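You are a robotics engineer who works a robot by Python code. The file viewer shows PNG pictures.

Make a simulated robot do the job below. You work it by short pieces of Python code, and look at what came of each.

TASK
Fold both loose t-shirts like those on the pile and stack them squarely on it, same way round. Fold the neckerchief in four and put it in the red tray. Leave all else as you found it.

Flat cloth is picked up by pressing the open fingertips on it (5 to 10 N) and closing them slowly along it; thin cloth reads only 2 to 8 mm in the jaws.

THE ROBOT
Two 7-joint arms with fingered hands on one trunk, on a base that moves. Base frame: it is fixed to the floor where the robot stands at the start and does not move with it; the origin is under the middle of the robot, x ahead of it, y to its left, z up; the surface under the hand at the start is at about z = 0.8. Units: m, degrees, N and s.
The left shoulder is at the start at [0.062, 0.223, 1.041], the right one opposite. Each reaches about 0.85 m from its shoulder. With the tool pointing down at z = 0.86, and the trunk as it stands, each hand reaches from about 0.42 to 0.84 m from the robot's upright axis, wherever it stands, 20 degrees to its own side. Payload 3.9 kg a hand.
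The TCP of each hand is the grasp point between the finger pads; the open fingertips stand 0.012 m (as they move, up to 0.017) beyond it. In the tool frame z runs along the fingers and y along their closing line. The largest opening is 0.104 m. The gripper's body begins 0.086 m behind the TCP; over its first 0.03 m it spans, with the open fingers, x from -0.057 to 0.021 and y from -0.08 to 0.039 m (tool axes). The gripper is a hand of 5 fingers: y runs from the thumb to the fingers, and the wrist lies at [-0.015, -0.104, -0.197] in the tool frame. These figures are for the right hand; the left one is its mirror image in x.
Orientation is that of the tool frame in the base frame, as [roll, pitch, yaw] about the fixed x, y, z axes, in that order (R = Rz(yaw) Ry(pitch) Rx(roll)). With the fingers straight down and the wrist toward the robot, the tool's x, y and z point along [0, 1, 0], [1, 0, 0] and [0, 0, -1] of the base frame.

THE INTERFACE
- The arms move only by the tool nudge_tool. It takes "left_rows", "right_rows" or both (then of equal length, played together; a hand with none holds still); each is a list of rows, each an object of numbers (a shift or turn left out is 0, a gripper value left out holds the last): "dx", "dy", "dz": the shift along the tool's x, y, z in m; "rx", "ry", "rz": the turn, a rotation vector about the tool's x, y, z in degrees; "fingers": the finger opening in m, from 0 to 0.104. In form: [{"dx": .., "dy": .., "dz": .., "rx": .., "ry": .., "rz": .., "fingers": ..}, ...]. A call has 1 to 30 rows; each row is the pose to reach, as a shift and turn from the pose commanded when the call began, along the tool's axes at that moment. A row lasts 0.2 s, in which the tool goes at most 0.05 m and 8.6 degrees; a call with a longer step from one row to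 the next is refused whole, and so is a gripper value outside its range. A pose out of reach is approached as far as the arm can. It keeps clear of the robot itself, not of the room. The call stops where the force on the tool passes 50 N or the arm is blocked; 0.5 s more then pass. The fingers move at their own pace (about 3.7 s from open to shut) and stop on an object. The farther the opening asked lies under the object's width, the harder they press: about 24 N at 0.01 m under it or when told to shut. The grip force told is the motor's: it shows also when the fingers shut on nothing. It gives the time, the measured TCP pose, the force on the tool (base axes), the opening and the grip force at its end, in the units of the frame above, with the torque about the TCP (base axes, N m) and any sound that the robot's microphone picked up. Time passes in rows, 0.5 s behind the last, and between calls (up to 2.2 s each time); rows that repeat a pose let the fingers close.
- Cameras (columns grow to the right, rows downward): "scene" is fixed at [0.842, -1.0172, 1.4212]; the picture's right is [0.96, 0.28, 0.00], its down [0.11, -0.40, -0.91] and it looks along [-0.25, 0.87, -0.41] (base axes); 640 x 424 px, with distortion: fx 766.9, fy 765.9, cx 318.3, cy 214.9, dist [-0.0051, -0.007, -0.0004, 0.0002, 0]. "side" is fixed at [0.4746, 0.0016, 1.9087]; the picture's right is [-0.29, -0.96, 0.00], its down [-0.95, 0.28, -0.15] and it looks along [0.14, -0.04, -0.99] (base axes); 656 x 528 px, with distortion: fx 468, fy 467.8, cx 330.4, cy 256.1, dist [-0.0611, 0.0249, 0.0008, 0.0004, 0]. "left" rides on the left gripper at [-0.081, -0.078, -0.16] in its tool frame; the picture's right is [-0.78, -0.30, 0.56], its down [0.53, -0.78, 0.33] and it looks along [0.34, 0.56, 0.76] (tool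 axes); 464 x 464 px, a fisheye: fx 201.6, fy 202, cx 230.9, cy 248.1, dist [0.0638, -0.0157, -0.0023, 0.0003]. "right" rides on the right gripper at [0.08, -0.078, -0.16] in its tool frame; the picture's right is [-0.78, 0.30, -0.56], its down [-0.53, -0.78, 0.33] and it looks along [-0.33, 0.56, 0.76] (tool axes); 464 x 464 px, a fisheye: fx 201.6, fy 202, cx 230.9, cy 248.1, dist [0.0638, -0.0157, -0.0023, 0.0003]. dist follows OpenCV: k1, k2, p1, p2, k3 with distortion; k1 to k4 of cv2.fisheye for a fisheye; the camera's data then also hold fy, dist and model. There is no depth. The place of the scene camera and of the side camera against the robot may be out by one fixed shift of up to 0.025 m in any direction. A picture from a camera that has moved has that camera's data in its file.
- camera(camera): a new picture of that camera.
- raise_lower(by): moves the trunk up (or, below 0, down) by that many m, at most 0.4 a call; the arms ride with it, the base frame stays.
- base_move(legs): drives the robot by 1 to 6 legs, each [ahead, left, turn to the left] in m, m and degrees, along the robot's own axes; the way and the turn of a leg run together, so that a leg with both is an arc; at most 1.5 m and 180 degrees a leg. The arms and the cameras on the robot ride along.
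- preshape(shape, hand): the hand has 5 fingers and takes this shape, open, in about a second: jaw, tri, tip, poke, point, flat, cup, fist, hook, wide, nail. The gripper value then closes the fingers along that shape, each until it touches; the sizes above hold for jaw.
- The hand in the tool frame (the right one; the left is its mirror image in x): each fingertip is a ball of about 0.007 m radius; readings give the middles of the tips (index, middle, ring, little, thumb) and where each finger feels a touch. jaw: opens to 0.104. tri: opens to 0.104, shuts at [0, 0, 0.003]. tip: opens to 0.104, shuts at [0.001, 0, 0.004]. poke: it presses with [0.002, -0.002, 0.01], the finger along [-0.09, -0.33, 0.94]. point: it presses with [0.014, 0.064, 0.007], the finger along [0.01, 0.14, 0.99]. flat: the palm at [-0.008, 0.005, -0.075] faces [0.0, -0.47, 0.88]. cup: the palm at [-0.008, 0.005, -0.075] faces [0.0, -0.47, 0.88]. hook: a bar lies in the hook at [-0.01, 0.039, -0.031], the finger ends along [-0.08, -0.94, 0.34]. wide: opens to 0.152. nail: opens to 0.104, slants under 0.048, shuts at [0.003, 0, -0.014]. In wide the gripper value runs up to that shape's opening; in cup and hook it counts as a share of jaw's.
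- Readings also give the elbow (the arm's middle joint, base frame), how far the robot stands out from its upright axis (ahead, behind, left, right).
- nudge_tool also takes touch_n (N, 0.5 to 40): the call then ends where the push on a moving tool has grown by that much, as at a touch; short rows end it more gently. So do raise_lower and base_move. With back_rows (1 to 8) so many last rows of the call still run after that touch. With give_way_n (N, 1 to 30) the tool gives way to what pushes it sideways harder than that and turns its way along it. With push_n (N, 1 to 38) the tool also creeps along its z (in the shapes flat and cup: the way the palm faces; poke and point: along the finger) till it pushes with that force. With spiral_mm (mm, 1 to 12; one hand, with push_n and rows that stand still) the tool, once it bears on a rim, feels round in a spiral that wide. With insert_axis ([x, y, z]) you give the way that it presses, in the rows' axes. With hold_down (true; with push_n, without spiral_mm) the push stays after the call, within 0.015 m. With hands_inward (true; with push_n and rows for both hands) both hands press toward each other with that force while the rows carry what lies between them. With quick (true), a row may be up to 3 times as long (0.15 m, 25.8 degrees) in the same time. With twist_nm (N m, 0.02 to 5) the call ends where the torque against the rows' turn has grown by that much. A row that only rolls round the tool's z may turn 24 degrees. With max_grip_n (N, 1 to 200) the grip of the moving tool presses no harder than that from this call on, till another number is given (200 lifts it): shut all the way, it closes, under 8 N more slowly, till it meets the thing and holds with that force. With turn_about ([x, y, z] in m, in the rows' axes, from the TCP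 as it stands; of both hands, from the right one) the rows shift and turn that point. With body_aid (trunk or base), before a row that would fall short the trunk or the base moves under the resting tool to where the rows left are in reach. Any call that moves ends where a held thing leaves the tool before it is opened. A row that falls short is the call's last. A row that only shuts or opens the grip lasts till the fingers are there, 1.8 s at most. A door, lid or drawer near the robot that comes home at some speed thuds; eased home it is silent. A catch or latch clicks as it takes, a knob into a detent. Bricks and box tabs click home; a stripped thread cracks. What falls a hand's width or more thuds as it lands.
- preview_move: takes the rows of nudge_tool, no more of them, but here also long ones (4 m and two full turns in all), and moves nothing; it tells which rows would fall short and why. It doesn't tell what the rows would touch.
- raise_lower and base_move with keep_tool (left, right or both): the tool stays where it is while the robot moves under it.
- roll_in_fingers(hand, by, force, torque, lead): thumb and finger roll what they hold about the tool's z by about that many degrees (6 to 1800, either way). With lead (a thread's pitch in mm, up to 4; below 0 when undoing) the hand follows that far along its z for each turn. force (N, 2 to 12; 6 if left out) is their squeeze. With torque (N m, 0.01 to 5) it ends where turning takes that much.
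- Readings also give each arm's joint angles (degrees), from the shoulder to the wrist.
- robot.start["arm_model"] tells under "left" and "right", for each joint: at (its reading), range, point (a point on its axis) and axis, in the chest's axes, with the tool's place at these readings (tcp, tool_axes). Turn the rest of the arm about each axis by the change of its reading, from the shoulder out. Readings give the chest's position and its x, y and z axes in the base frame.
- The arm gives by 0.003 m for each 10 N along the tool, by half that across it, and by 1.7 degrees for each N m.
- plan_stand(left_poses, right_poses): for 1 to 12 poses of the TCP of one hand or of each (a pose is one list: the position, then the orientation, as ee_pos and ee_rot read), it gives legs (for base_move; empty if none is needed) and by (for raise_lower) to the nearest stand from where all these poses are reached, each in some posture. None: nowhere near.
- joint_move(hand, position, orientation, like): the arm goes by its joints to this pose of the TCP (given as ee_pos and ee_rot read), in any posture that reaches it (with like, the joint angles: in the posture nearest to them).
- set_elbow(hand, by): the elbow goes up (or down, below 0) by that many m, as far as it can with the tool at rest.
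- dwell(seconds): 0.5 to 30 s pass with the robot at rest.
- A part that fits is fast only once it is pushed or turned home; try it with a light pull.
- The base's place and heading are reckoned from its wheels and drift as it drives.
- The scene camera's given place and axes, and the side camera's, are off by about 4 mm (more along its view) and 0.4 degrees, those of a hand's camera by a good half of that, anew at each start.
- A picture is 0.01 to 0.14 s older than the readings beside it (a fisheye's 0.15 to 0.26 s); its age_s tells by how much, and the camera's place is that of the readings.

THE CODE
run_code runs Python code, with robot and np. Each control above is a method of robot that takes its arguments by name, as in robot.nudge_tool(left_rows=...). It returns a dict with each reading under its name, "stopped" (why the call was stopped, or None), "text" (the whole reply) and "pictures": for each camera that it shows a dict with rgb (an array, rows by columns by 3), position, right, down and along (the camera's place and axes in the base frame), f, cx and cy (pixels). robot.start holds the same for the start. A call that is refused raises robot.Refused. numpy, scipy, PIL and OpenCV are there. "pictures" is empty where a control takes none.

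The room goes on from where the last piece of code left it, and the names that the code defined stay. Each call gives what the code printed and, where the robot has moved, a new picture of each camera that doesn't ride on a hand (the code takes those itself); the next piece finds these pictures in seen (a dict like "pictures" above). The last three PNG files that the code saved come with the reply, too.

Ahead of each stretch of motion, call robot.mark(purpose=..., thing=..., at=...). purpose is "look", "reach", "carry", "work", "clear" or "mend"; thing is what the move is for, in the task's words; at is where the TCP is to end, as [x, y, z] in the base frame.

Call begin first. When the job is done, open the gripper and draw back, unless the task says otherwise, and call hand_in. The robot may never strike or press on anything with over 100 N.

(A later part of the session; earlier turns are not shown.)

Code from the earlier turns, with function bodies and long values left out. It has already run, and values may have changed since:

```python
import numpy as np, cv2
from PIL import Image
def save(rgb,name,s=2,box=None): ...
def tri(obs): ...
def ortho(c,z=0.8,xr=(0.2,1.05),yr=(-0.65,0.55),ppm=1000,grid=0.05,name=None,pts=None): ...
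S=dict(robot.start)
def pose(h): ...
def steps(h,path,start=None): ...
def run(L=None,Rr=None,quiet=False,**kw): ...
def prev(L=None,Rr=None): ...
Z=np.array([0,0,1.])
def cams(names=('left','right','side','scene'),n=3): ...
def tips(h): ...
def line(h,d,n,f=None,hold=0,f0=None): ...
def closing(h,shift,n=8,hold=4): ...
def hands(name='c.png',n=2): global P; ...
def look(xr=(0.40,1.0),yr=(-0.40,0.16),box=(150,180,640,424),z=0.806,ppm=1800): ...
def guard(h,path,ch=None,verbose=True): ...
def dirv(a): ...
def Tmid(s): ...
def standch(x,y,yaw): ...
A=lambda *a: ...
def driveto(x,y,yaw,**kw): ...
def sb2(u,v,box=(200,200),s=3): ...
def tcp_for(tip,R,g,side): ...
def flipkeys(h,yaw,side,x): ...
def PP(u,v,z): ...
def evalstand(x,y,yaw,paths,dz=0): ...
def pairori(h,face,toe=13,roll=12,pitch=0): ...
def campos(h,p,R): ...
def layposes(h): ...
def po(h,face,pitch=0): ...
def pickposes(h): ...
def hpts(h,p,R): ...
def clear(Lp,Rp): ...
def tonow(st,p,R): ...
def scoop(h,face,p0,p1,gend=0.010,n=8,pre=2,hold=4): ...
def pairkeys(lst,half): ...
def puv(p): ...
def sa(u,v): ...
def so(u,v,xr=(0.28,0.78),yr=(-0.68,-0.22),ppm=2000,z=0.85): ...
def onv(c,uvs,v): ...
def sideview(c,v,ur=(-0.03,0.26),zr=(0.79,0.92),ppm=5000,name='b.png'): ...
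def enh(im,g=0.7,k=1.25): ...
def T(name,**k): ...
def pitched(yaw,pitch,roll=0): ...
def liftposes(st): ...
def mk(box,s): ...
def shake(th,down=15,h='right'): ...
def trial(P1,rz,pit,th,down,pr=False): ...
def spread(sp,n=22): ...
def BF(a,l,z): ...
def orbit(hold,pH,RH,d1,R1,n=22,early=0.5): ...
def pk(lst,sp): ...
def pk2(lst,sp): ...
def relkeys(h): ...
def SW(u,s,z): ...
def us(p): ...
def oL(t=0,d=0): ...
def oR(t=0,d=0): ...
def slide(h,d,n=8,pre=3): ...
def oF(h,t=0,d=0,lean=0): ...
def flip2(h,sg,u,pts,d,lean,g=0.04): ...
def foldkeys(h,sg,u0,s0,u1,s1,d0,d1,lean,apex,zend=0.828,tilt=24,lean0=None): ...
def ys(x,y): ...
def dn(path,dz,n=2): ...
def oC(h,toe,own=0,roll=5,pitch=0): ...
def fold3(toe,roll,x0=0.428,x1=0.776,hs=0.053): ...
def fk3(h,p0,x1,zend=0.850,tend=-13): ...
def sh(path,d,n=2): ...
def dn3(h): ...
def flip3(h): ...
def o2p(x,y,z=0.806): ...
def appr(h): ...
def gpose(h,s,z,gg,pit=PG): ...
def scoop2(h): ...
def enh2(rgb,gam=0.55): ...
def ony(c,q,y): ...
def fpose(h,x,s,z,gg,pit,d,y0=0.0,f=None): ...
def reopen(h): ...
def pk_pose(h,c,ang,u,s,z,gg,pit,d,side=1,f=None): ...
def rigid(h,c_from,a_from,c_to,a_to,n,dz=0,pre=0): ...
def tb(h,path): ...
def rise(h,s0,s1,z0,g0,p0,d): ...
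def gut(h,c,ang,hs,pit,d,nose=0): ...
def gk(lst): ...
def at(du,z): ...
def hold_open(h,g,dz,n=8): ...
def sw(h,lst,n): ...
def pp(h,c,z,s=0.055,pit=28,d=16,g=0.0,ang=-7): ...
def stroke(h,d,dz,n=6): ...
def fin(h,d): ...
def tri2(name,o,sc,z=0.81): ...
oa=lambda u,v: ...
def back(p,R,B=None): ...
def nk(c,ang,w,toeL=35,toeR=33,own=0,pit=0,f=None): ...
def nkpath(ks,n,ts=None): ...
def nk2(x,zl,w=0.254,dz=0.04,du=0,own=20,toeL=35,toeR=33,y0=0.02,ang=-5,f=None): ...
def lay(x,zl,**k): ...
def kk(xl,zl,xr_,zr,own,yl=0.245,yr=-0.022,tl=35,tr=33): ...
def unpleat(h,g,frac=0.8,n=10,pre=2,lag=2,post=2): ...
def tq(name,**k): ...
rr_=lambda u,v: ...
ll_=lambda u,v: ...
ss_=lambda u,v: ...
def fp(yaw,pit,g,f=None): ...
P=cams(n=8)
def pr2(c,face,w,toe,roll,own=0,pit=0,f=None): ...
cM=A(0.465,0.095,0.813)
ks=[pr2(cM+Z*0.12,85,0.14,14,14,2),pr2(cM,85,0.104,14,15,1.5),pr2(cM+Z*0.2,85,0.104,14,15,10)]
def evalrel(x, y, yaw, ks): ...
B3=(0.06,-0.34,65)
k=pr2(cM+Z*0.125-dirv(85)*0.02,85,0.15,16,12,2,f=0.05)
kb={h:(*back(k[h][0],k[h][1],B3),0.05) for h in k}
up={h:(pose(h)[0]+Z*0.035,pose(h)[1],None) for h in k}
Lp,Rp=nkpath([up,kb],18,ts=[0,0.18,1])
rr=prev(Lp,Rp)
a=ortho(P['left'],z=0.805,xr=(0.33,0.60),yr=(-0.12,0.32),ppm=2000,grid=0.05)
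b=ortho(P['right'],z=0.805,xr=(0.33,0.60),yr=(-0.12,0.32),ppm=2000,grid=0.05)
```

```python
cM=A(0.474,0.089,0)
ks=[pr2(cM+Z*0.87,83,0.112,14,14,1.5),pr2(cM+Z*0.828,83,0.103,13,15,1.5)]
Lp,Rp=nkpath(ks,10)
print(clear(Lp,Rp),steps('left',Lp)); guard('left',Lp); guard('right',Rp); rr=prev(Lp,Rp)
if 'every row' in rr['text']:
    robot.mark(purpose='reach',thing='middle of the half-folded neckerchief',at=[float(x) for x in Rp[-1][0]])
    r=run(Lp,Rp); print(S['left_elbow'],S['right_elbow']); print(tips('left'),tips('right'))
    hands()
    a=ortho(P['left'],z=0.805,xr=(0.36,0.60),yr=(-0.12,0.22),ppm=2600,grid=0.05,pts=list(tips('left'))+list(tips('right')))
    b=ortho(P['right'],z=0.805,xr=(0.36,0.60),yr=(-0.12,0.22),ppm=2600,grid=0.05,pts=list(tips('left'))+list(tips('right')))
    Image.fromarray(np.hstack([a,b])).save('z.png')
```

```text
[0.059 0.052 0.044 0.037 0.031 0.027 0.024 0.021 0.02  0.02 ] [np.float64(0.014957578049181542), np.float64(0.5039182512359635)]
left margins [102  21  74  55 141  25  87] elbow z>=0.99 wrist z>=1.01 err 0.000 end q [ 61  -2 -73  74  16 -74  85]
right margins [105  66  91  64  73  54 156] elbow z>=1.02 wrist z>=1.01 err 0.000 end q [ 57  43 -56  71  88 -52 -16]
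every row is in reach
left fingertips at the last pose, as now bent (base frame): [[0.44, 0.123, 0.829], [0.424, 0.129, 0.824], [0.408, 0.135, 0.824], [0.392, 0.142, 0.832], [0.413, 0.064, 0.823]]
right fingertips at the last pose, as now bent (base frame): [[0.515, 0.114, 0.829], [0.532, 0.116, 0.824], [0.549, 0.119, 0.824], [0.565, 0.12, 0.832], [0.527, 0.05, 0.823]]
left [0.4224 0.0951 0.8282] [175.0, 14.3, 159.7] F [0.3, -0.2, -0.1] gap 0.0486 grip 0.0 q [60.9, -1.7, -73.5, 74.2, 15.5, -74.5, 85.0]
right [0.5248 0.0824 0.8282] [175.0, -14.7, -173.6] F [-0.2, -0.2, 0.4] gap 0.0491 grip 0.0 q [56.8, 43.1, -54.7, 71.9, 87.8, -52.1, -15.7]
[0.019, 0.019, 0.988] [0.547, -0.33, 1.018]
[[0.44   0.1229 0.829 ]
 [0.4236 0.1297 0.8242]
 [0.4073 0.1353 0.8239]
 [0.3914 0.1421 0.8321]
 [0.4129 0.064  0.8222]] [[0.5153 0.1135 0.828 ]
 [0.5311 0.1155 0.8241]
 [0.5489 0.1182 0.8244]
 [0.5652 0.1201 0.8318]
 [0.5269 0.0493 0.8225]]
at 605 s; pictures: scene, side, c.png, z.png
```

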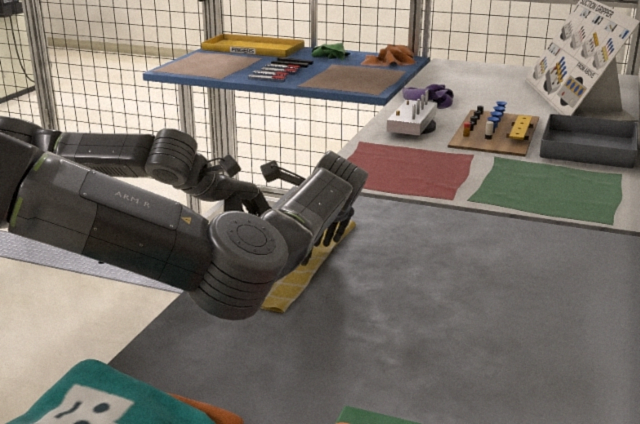

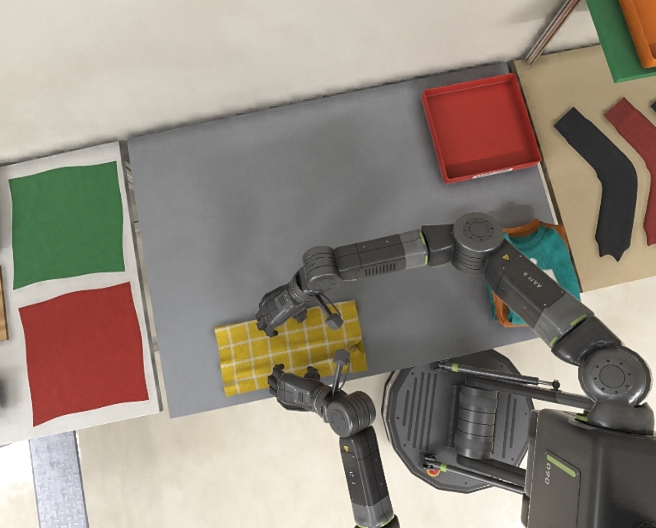

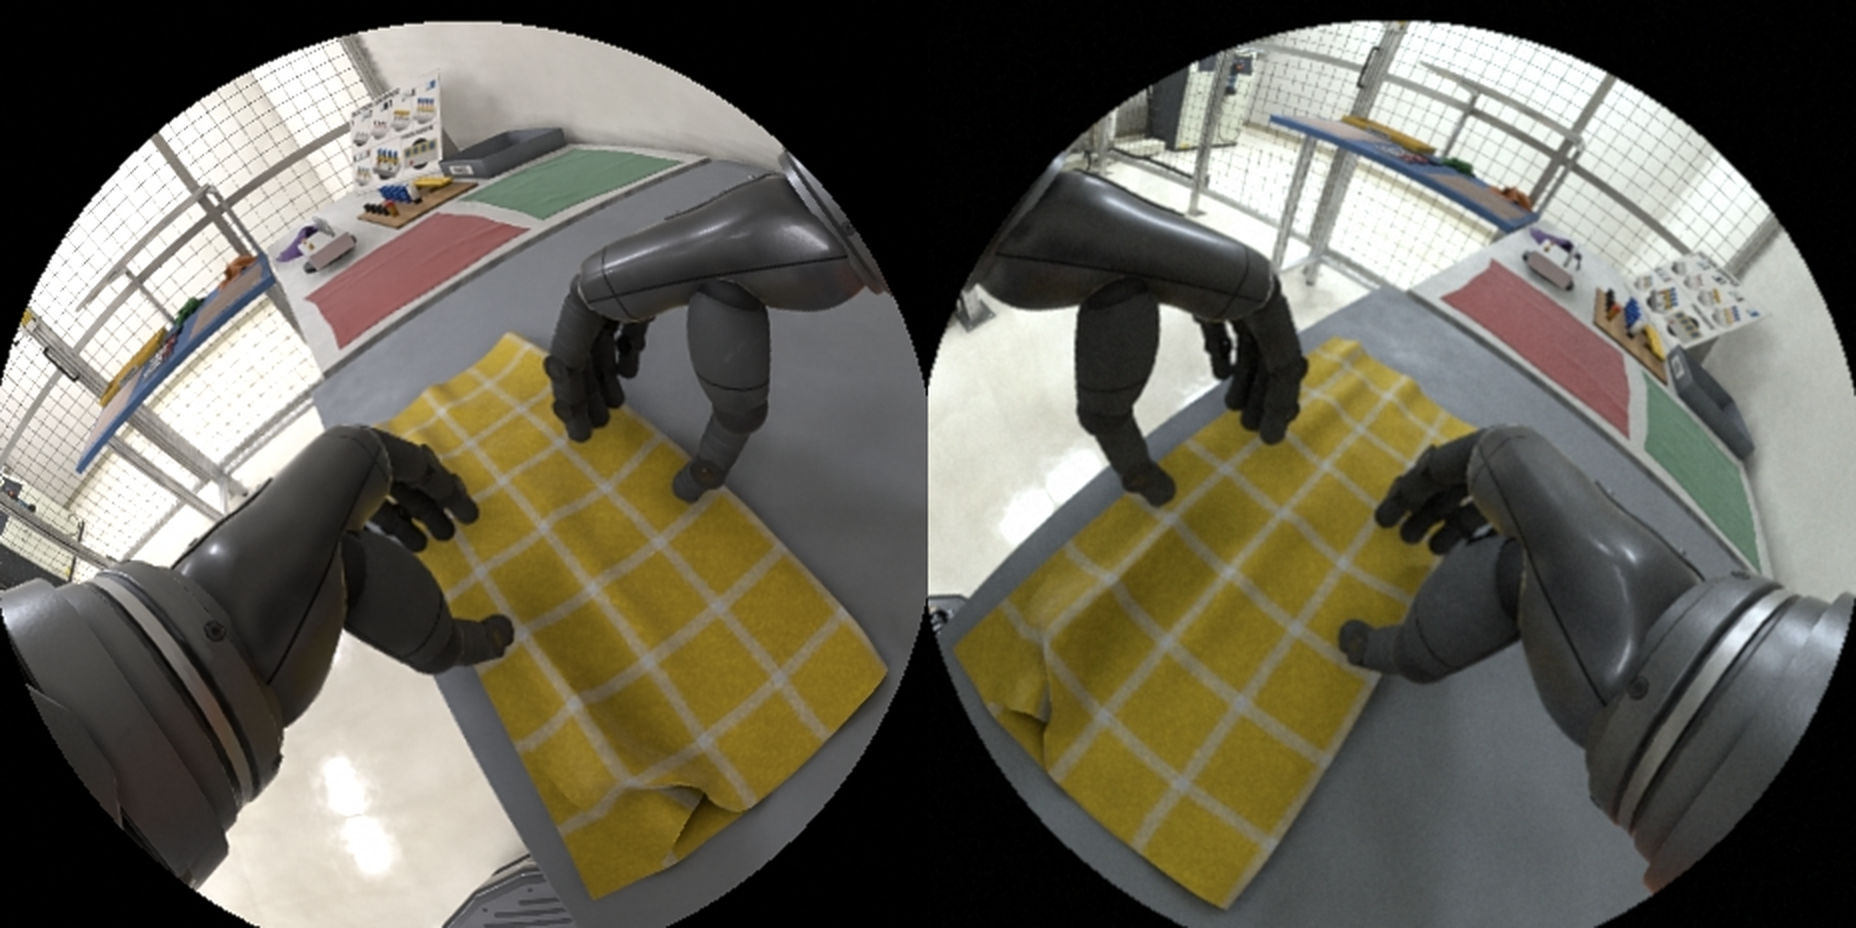

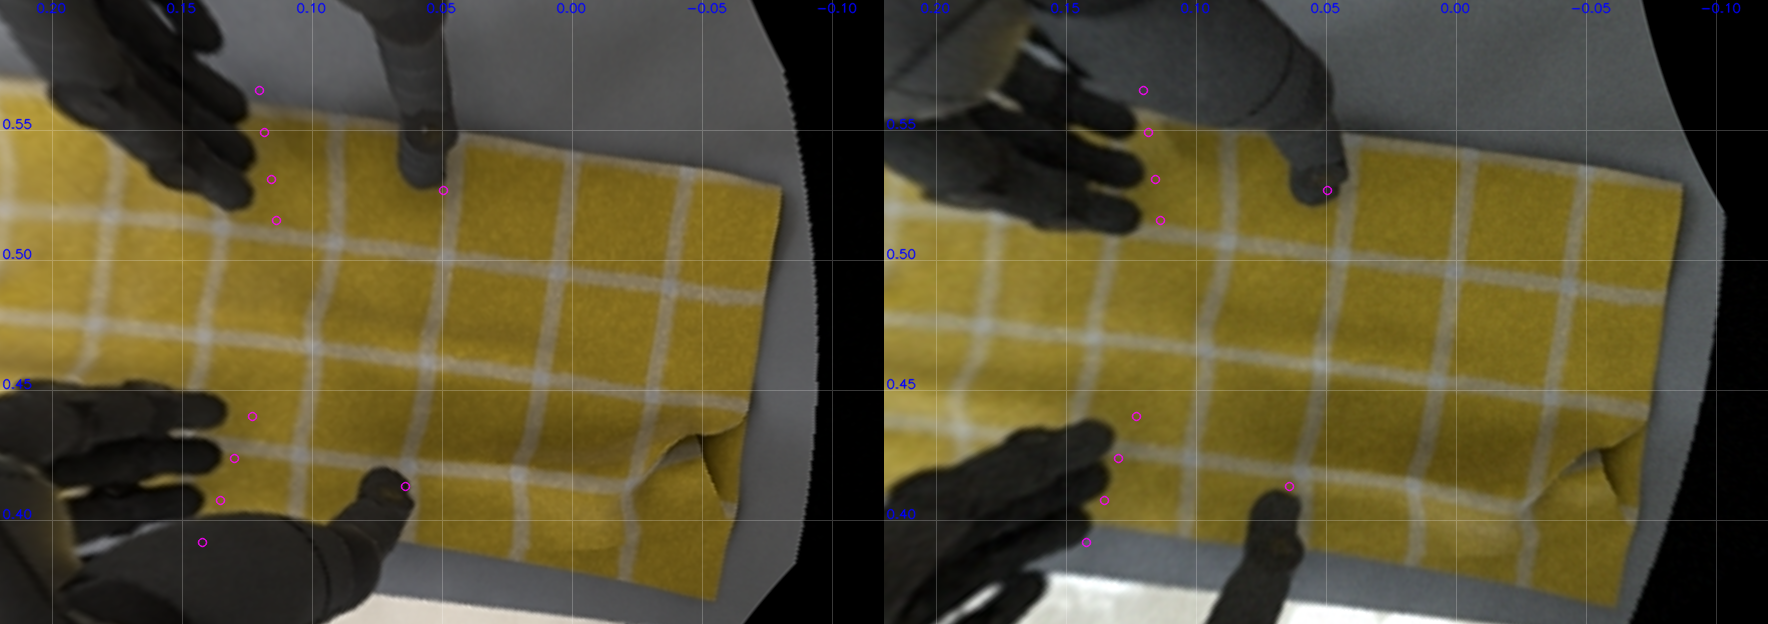

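```python
Lp=line('left',[0,0.001,-0.009],3); Rp=line('right',[0,0.002,-0.009],3)
robot.mark(purpose='work',thing='fold the neckerchief a second time, by its middle',at=[float(x) for x in Rp[-1][0]])
r=run(Lp,Rp,quiet=True)
r=run([(*pose('left'),None)]*5+closing('left',0,13,3),[(*pose('right'),None)]*5+closing('right',0,13,3),push_n=8,max_grip_n=14)
print(tips('left'),tips('right'),S['right_elbow'])
look(xr=(0.30,0.70),yr=(-0.12,0.40),box=(150,140,400,340),z=0.803,ppm=1800)
```

```text
left [0.4263 0.0974 0.8134] [174.4, 14.3, 159.3] F [0.6, 1.3, 9.4] gap 0.0096 grip 13.6 q [62.3, -2.1, -77.7, 71.0, 16.6, -70.9, 87.8]
right [0.5212 0.088  0.8141] [174.3, -14.2, -173.4] F [-0.6, 1.8, 8.9] gap 0.007 grip 14.4 q [55.6, 41.4, -54.6, 69.8, 87.5, -50.3, -17.7]
  > right_touch: [-, -, [-0.0304, 0.0044, 0.0079], -, -]
[[0.4357 0.1051 0.8132]
 [0.4198 0.1106 0.8101]
 [0.407  0.1205 0.8095]
 [0.3866 0.1199 0.8142]
 [0.4262 0.0939 0.8127]] [[0.5121 0.098  0.8124]
 [0.5301 0.0981 0.8092]
 [0.5464 0.0967 0.8079]
 [0.5647 0.0996 0.816 ]
 [0.5194 0.0848 0.8145]] [0.541, -0.325, 1.011]
at 612 s; pictures: scene, side, c.png, a.png, b.png
```

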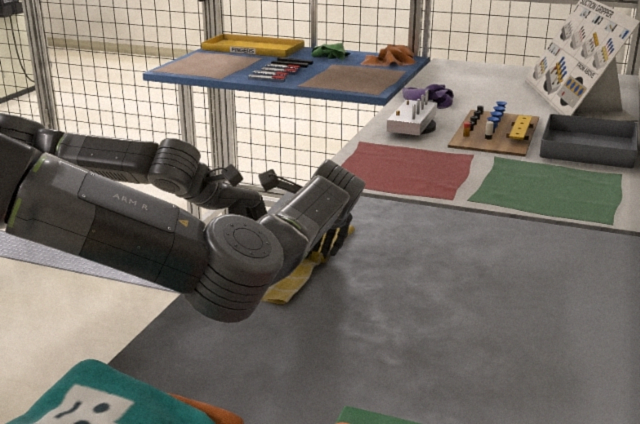

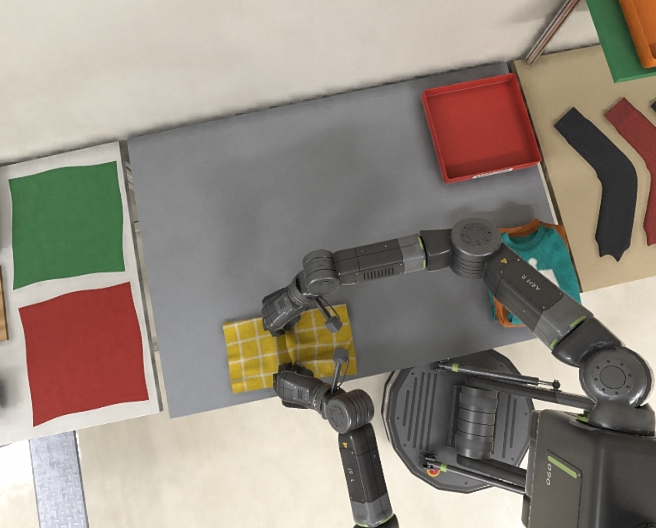

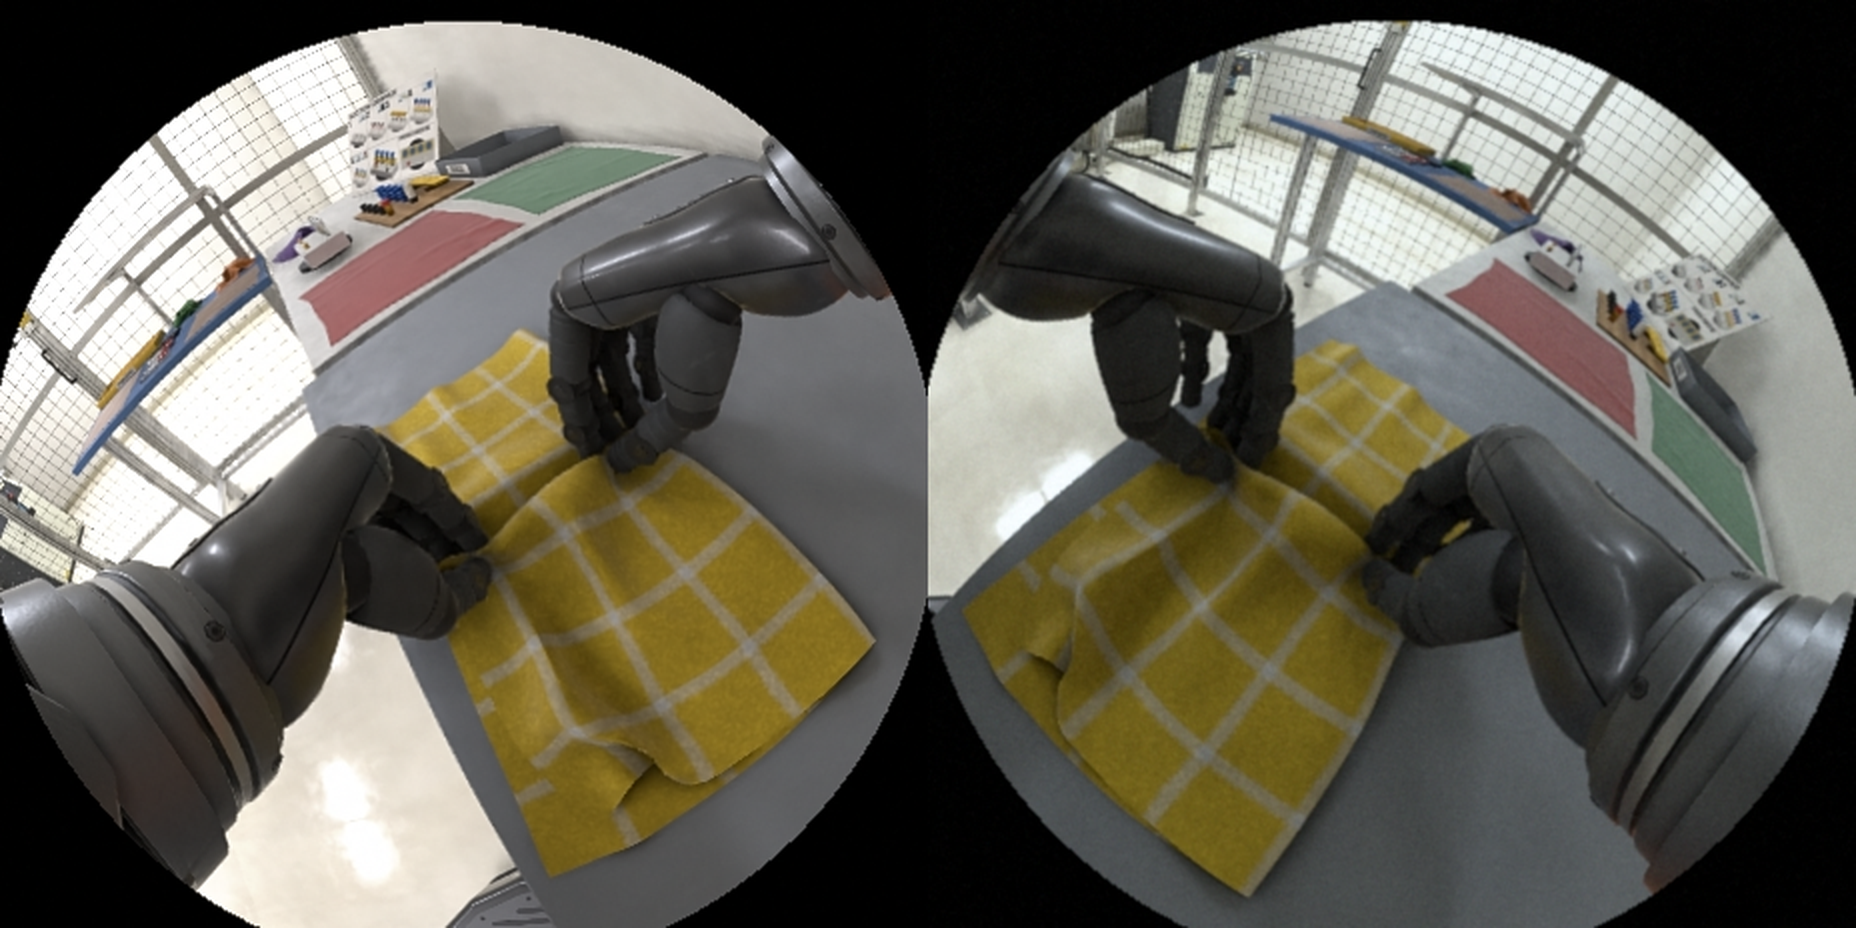

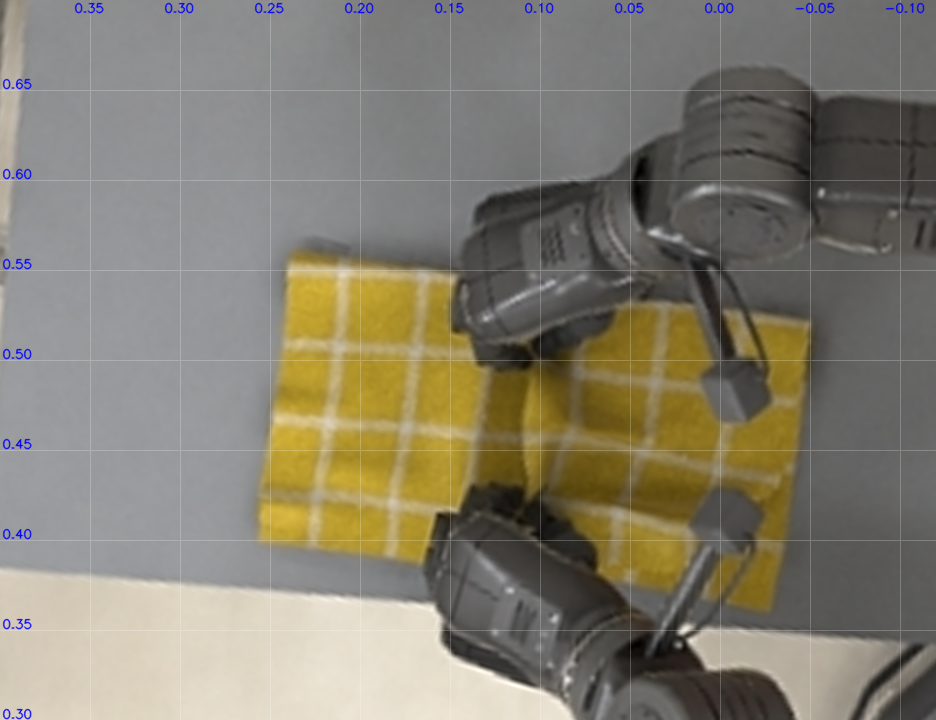

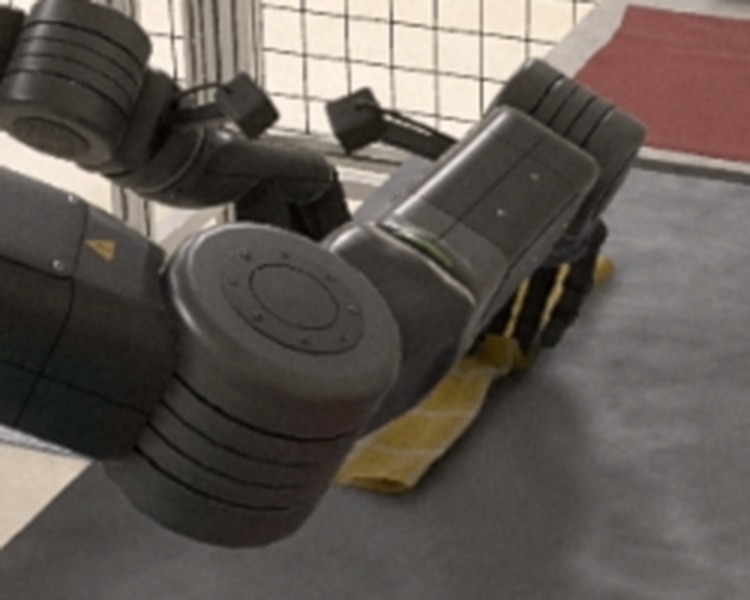

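```python
pl,Rl=pose('left'); pr_,Rr_=pose('right'); c0=(pl+pr_)/2; c0[2]=0
ks=[pr2(c0+Z*0.835,83,0.100,13,15,1.5),pr2(c0+Z*0.90,83,0.104,13,15,1.5),pr2(c0+Z*1.0,83,0.105,13,15,3)]
Lp,Rp=nkpath(ks,18,ts=[0,0.2,0.55,1])
print(clear(Lp,Rp)); guard('left',Lp); guard('right',Rp); rr=prev(Lp,Rp)
if 'every row' in rr['text']:
    robot.mark(purpose='work',thing='fold the neckerchief a second time, by its middle',at=[float(x) for x in Rp[-1][0]])
    r=run(Lp,Rp,max_grip_n=15)
    look(xr=(0.30,0.70),yr=(-0.12,0.40),box=(170,90,420,330),z=0.803,ppm=1800)
```

```text
[0.012 0.013 0.014 0.016 0.017 0.018 0.019 0.02  0.021 0.021 0.021 0.022
 0.022 0.022 0.022 0.022 0.022 0.022]
left margins [ 92  21  69  63 135  26  84] elbow z>=1.00 wrist z>=0.99 err 0.000 end q [ 78  -2 -67  81  29 -89  82]
right margins [ 98  64  92  66  75  48 154] elbow z>=1.01 wrist z>=0.99 err 0.000 end q [ 72  46 -52  78  89 -67  -4]
every row is in reach
left fingertips at the last pose, as now bent (base frame): [[0.431, 0.108, 0.994], [0.415, 0.113, 0.991], [0.401, 0.123, 0.99], [0.381, 0.123, 0.996], [0.421, 0.097, 0.995]]
right fingertips at the last pose, as now bent (base frame): [[0.519, 0.096, 0.992], [0.536, 0.096, 0.988], [0.553, 0.095, 0.987], [0.571, 0.098, 0.994], [0.526, 0.084, 0.994]]
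left [0.4216 0.0998 0.9943] [174.4, 14.6, 159.6] F [1.3, -0.4, -0.2] gap 0.0039 grip 15.3 q [79.4, -0.7, -70.0, 81.4, 32.0, -87.8, 83.9]
right [0.5276 0.0866 0.9936] [174.2, -14.8, -173.8] F [-1.2, -0.4, 0.0] gap 0.0 grip 7.2 q [72.0, 45.9, -52.1, 78.1, 88.8, -67.1, -4.1]
at 616 s; pictures: scene, side, c.png, a.png, b.png
```

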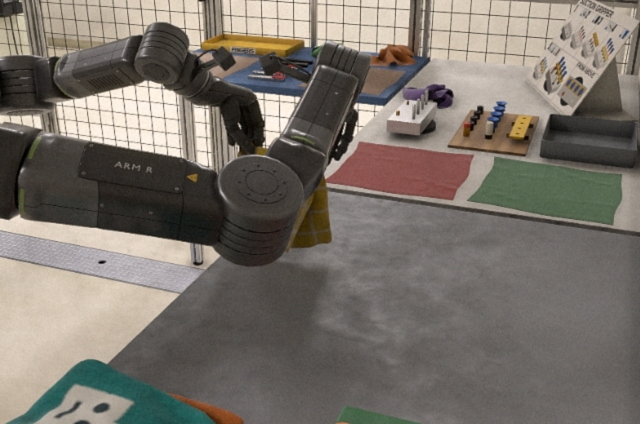

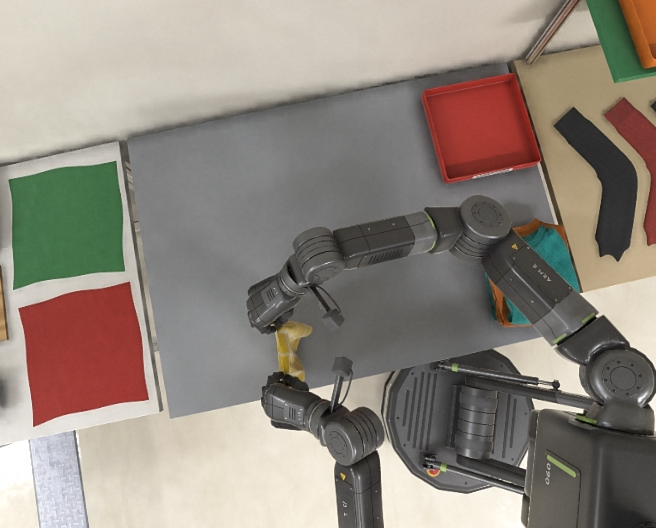

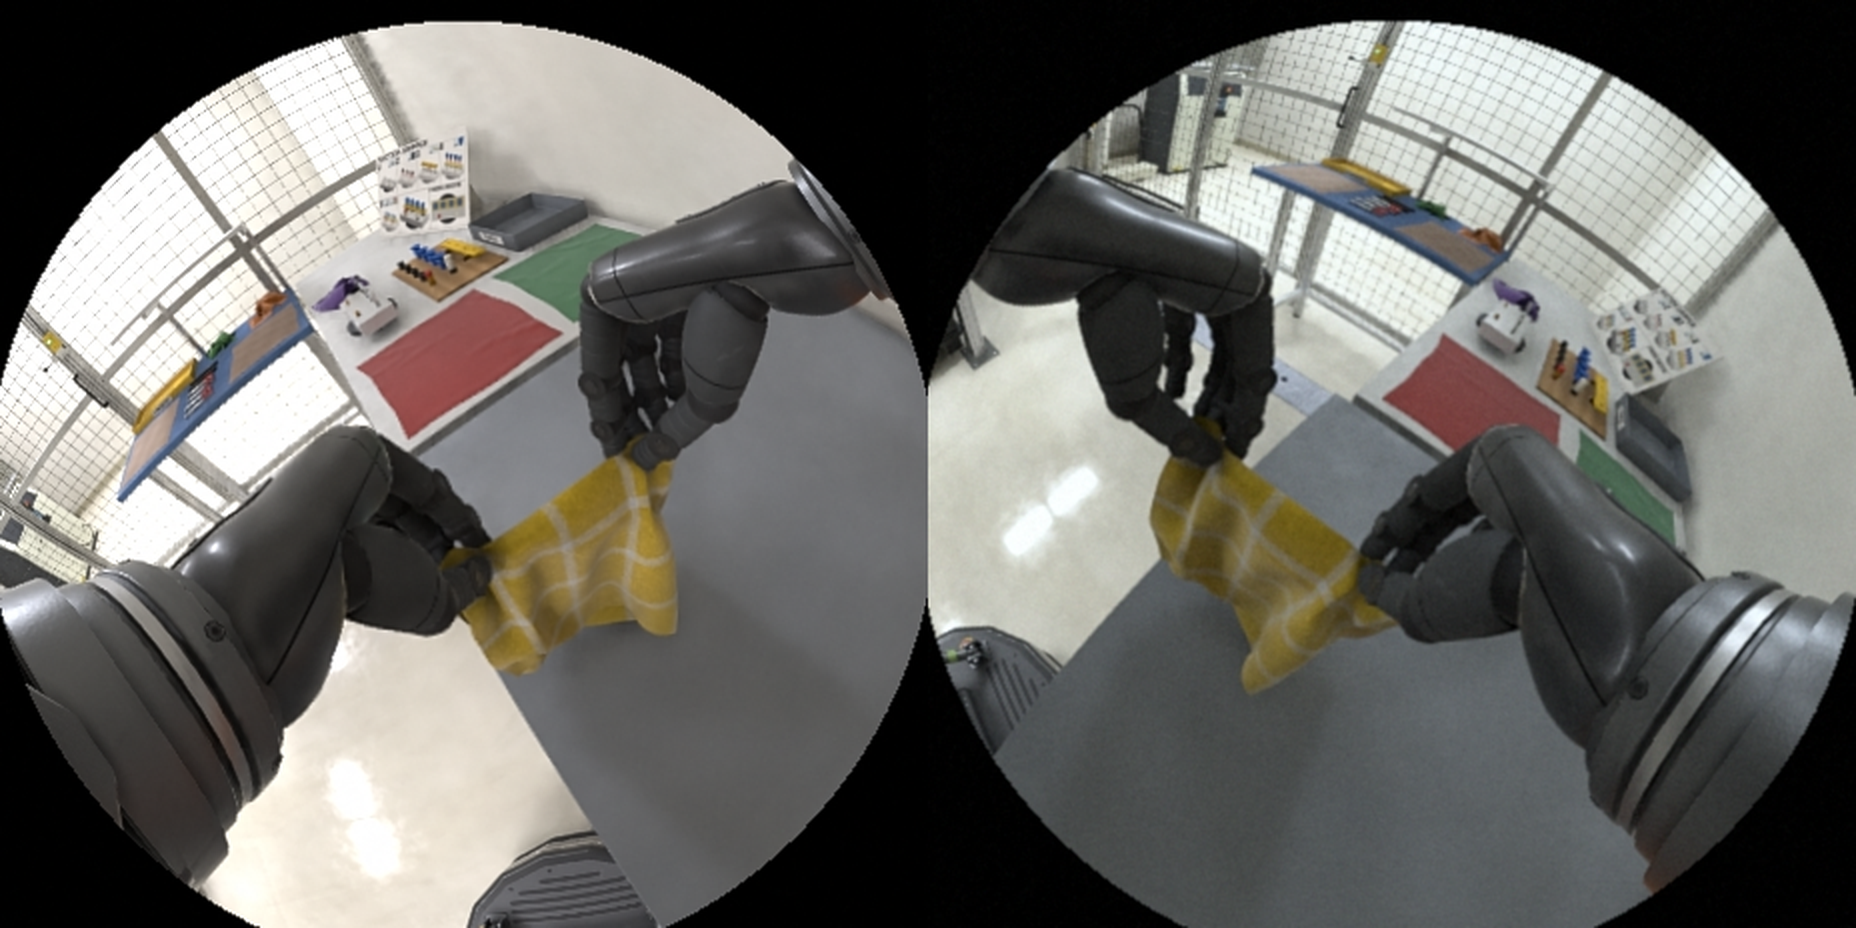

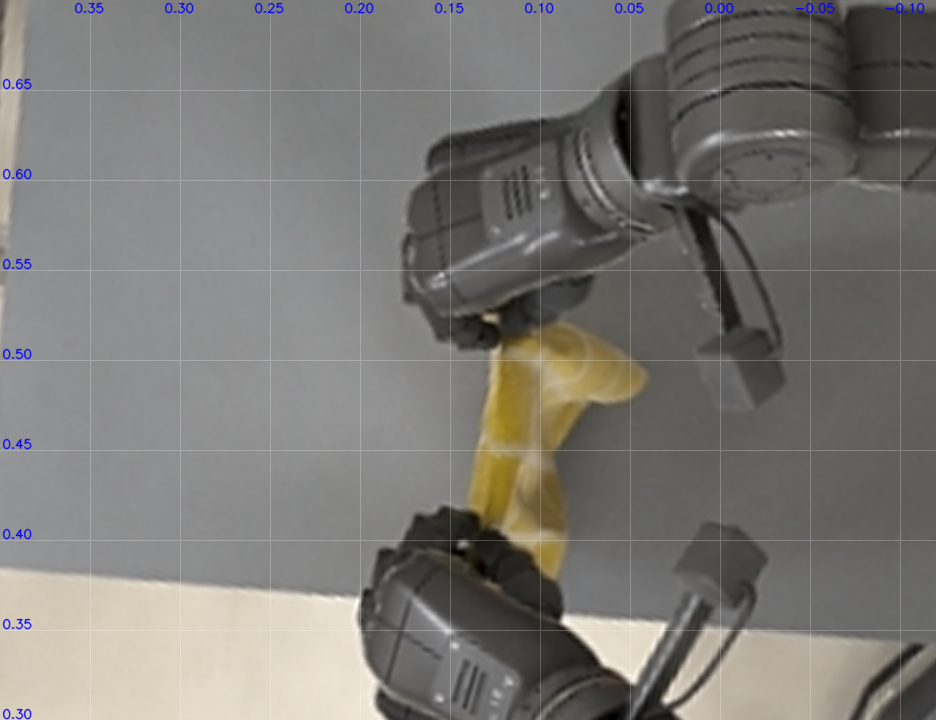

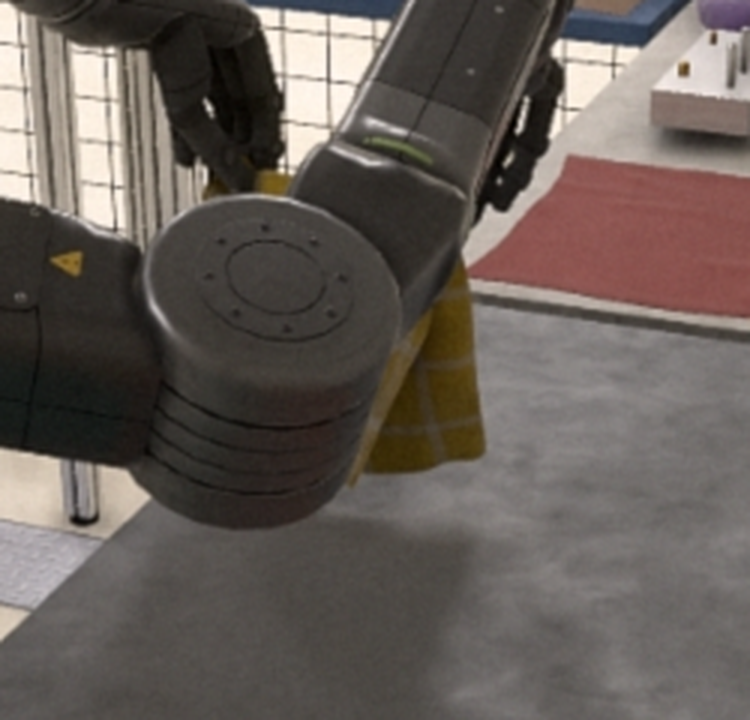

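```python
P=cams(n=8)
a=Image.fromarray(P['left']['rgb'][205:345,210:350]).resize((910,910),Image.BICUBIC)
b=Image.fromarray(P['right']['rgb'][205:355,100:250]).resize((910,910),Image.BICUBIC)
im=np.hstack([np.array(a),np.array(b)]).astype(float)/255
Image.fromarray((np.clip(im*1.5,0,1)**0.8*255).astype(np.uint8)).save('y.png')
print(tips('left'),tips('right'))
for nm,l,r_ in [('flute tip',(675,632),(1248,692)),('open corner',(520,675),(1163,560))]: T(nm,l=l,r=r_)
```

```text
[[0.4315 0.1082 0.9926]
 [0.4144 0.1099 0.9891]
 [0.4013 0.1219 0.99  ]
 [0.3822 0.119  0.9954]
 [0.4223 0.0973 0.9927]] [[0.5201 0.0963 0.991 ]
 [0.5361 0.0947 0.9877]
 [0.554  0.0915 0.9863]
 [0.5709 0.0946 0.9946]
 [0.5262 0.0823 0.9921]]
flute tip [0.498 0.026 0.863] [array([0.9, 1.1]), array([ 0.8, -1.2])]
open corner [0.397 0.076 0.872] [array([1.6, 2. ]), array([ 1.4, -2. ])]
at 617 s; pictures: y.png
```

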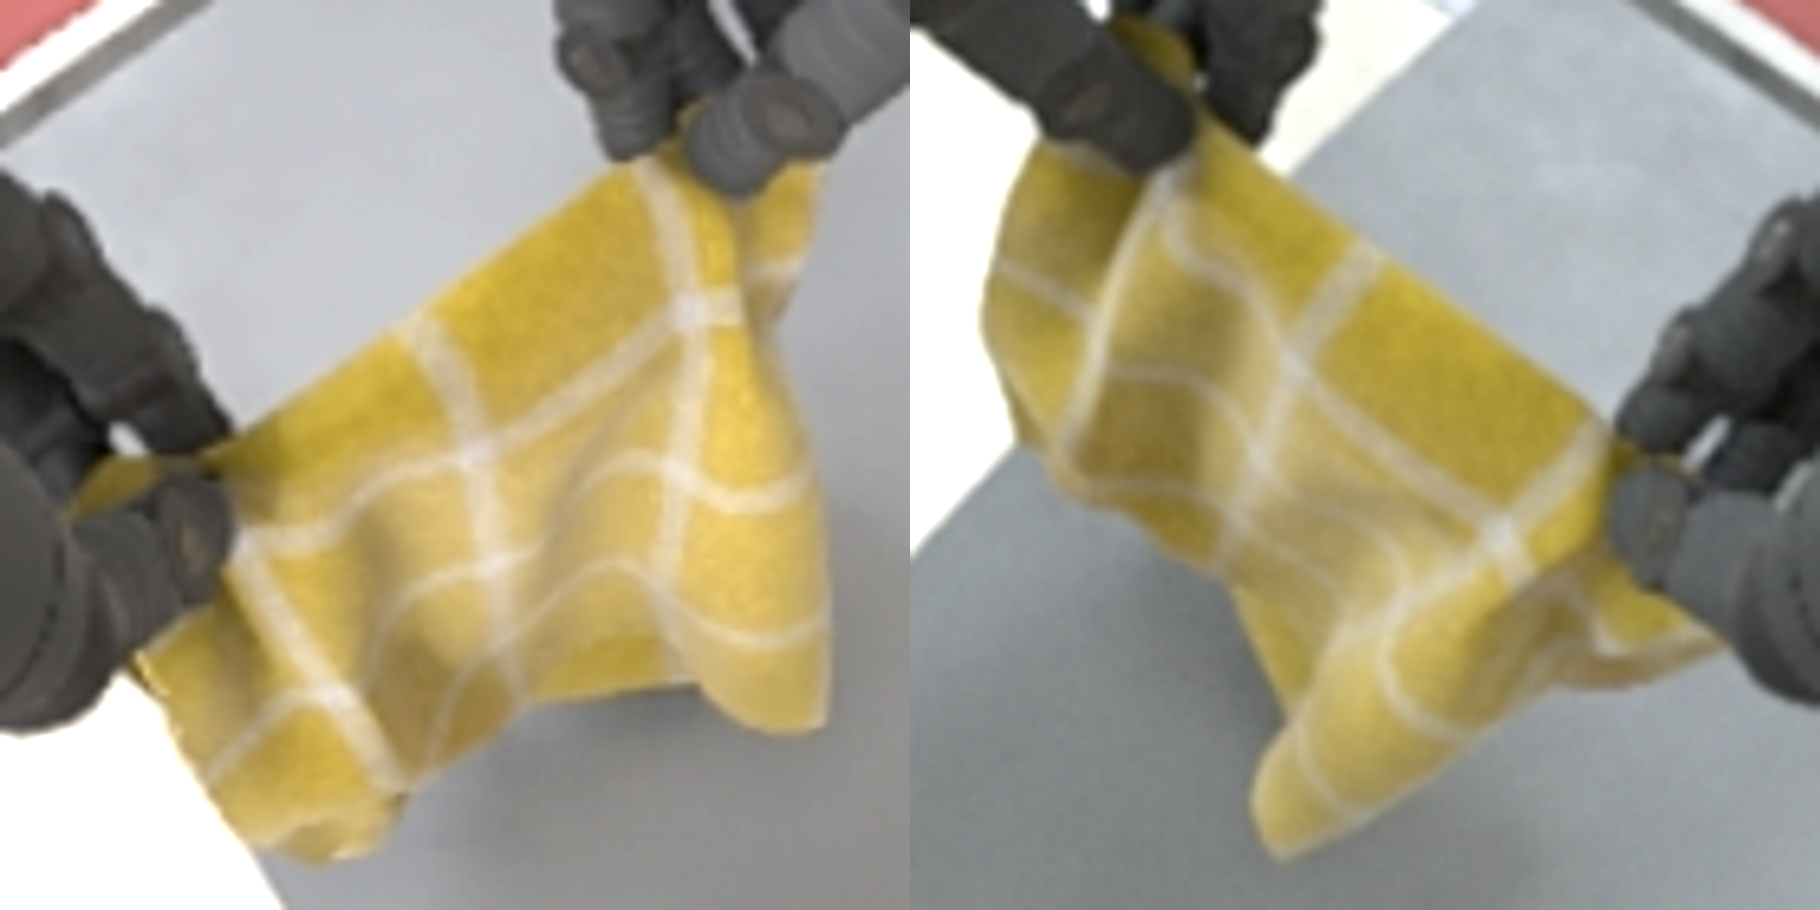

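```python
lz=lambda u,v:(210+(u+.5)/6.5-.5,205+(v+.5)/6.5-.5); rz=lambda u,v:(100+(u-910+.5)/6.0667-.5,205+(v+.5)/6.0667-.5)
for nm,l,r_ in [('s5h1',(690,305),(1500,540)),('s5h2',(675,465),(1390,615)),('s5h3',(660,590),(1305,725)),('e h2',(805,480),(1460,738)),('e h3',(825,620),(1350,815)),('tip',(822,725),(1285,858)),('s6h1',(470,455),(1295,365)),('s6h2',(495,565),(1265,465)),('s6h3',(505,640),(1240,525)),('s6 end',(520,700),(1222,572)),('s7h2',(335,695),(1095,350)),('s7h3',(400,785),(1068,470))]:
    X,e=tri([(P['left'],lz(*l)),(P['right'],rz(*r_))]); print(nm,np.round(X,3),np.round(np.abs(e).max(),1))
ortho(P['side'],z=0.84,xr=(0.55,1.05),yr=(-0.70,-0.25),ppm=2000,grid=0.05,name='a.png')
```

```text
s5h1 [0.506 0.075 0.973] 2.0
s5h2 [0.496 0.069 0.936] 2.8
s5h3 [0.489 0.059 0.891] 7.4
e h2 [0.52  0.059 0.908] 0.7
e h3 [0.508 0.039 0.884] 1.4
tip [0.5   0.028 0.847] 1.1
s6h1 [0.463 0.081 0.979] 1.2
s6h2 [0.46  0.081 0.934] 1.3
s6h3 [0.456 0.081 0.896] 1.3
s6 end [0.453 0.08  0.861] 0.9
s7h2 [0.423 0.078 0.948] 1.4
s7h3 [0.421 0.069 0.909] 2.0
at 617 s; pictures: a.png
```

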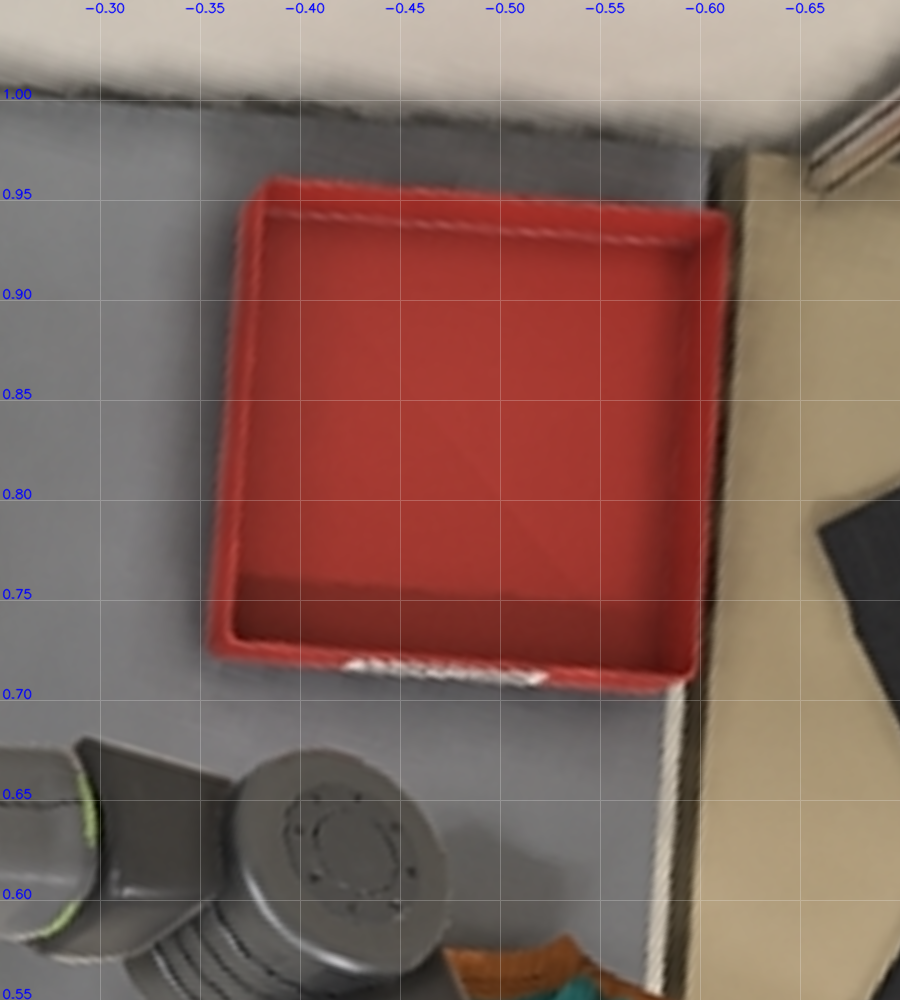

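```python
save(P['side']['rgb'],'y.png',5,(500,0,656,130)); save(P['scene']['rgb'],'b.png',6,(300,380,460,424))
X,e=tri([(P['side'],(616,80)),(P['scene'],(345,407))]); print('shelf corner?',np.round(X,3),np.round(e,1))
cT=A(0.835,-0.489,0); aT=-4.3
def tk(u,z,pit=0,toe=16,roll=12,own=0,s=0,w=0.103,f=None): return pr2(cT+dirv(aT)*u+dirv(aT+90)*s+Z*z,aT,w,toe,roll,own,pit,f)
ks=[tk(-0.155,1.02,8),tk(-0.15,0.965,10),tk(-0.08,0.935,14),tk(0.0,0.885,18),tk(0.06,0.83,20),tk(0.085,0.825,35)]
print(clear([k['left'] for k in ks],[k['right'] for k in ks]))
for B in [(0.20,-0.22,-12),(0.20,-0.22,-20),(0.18,-0.25,-12),(0.18,-0.25,-20),(0.21,-0.20,-26),(0.15,-0.28,-15)]:
    e=evalstand(*B,{h:[k[h] for k in ks] for h in('left','right')})
    print(B,'leg %.2f'%np.hypot(B[0]-0.345,B[1]+0.53),e)
```

```text
shelf corner? [ 0.756 -0.632  1.119] [[ 0.5  0.6]
 [ 2.4 -0.3]]
[0.011 0.011 0.011 0.011 0.011 0.011]
(0.2, -0.22, -12) leg 0.34 {'left': (array([ 90,  11,  66,  19, 129,  28,  73]), np.float64(0.0), np.float64(1.02)), 'right': (array([101,  37,  88,  30,  58,  53,  97]), np.float64(0.0), np.float64(0.99))}
(0.2, -0.22, -20) leg 0.34 {'left': (array([ 91,  29,  69,  38, 129,  23,  81]), np.float64(0.0), np.float64(1.0)), 'right': (array([97, 22, 87,  5, 47, 52, 73]), np.float64(0.012), np.float64(1.03))}
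(0.18, -0.25, -12) leg 0.33 {'left': (array([ 90,  14,  69,  19, 127,  30,  76]), np.float64(0.0), np.float64(1.02)), 'right': (array([99, 30, 86, 18, 55, 52, 87]), np.float64(0.0), np.float64(1.01))}
(0.18, -0.25, -20) leg 0.33 {'left': (array([ 92,  32,  71,  36, 127,  25,  85]), np.float64(0.0), np.float64(1.0)), 'right': (array([96, 18, 86,  5, 44, 52, 73]), np.float64(0.021), np.float64(1.03))}
(0.21, -0.2, -26) leg 0.36 {'left': (array([ 91,  36,  69,  35, 130,  19,  80]), np.float64(0.0), np.float64(1.0)), 'right': (array([96, 18, 87,  5, 43, 52, 73]), np.float64(0.027), np.float64(1.03))}
(0.15, -0.28, -15) leg 0.32 {'left': (array([ 92,  20,  72,  20, 125,  32,  83]), np.float64(0.0), np.float64(1.01)), 'right': (array([95, 20, 85,  5, 43, 51, 73]), np.float64(0.025), np.float64(1.04))}
at 617 s; pictures: y.png, b.png
```

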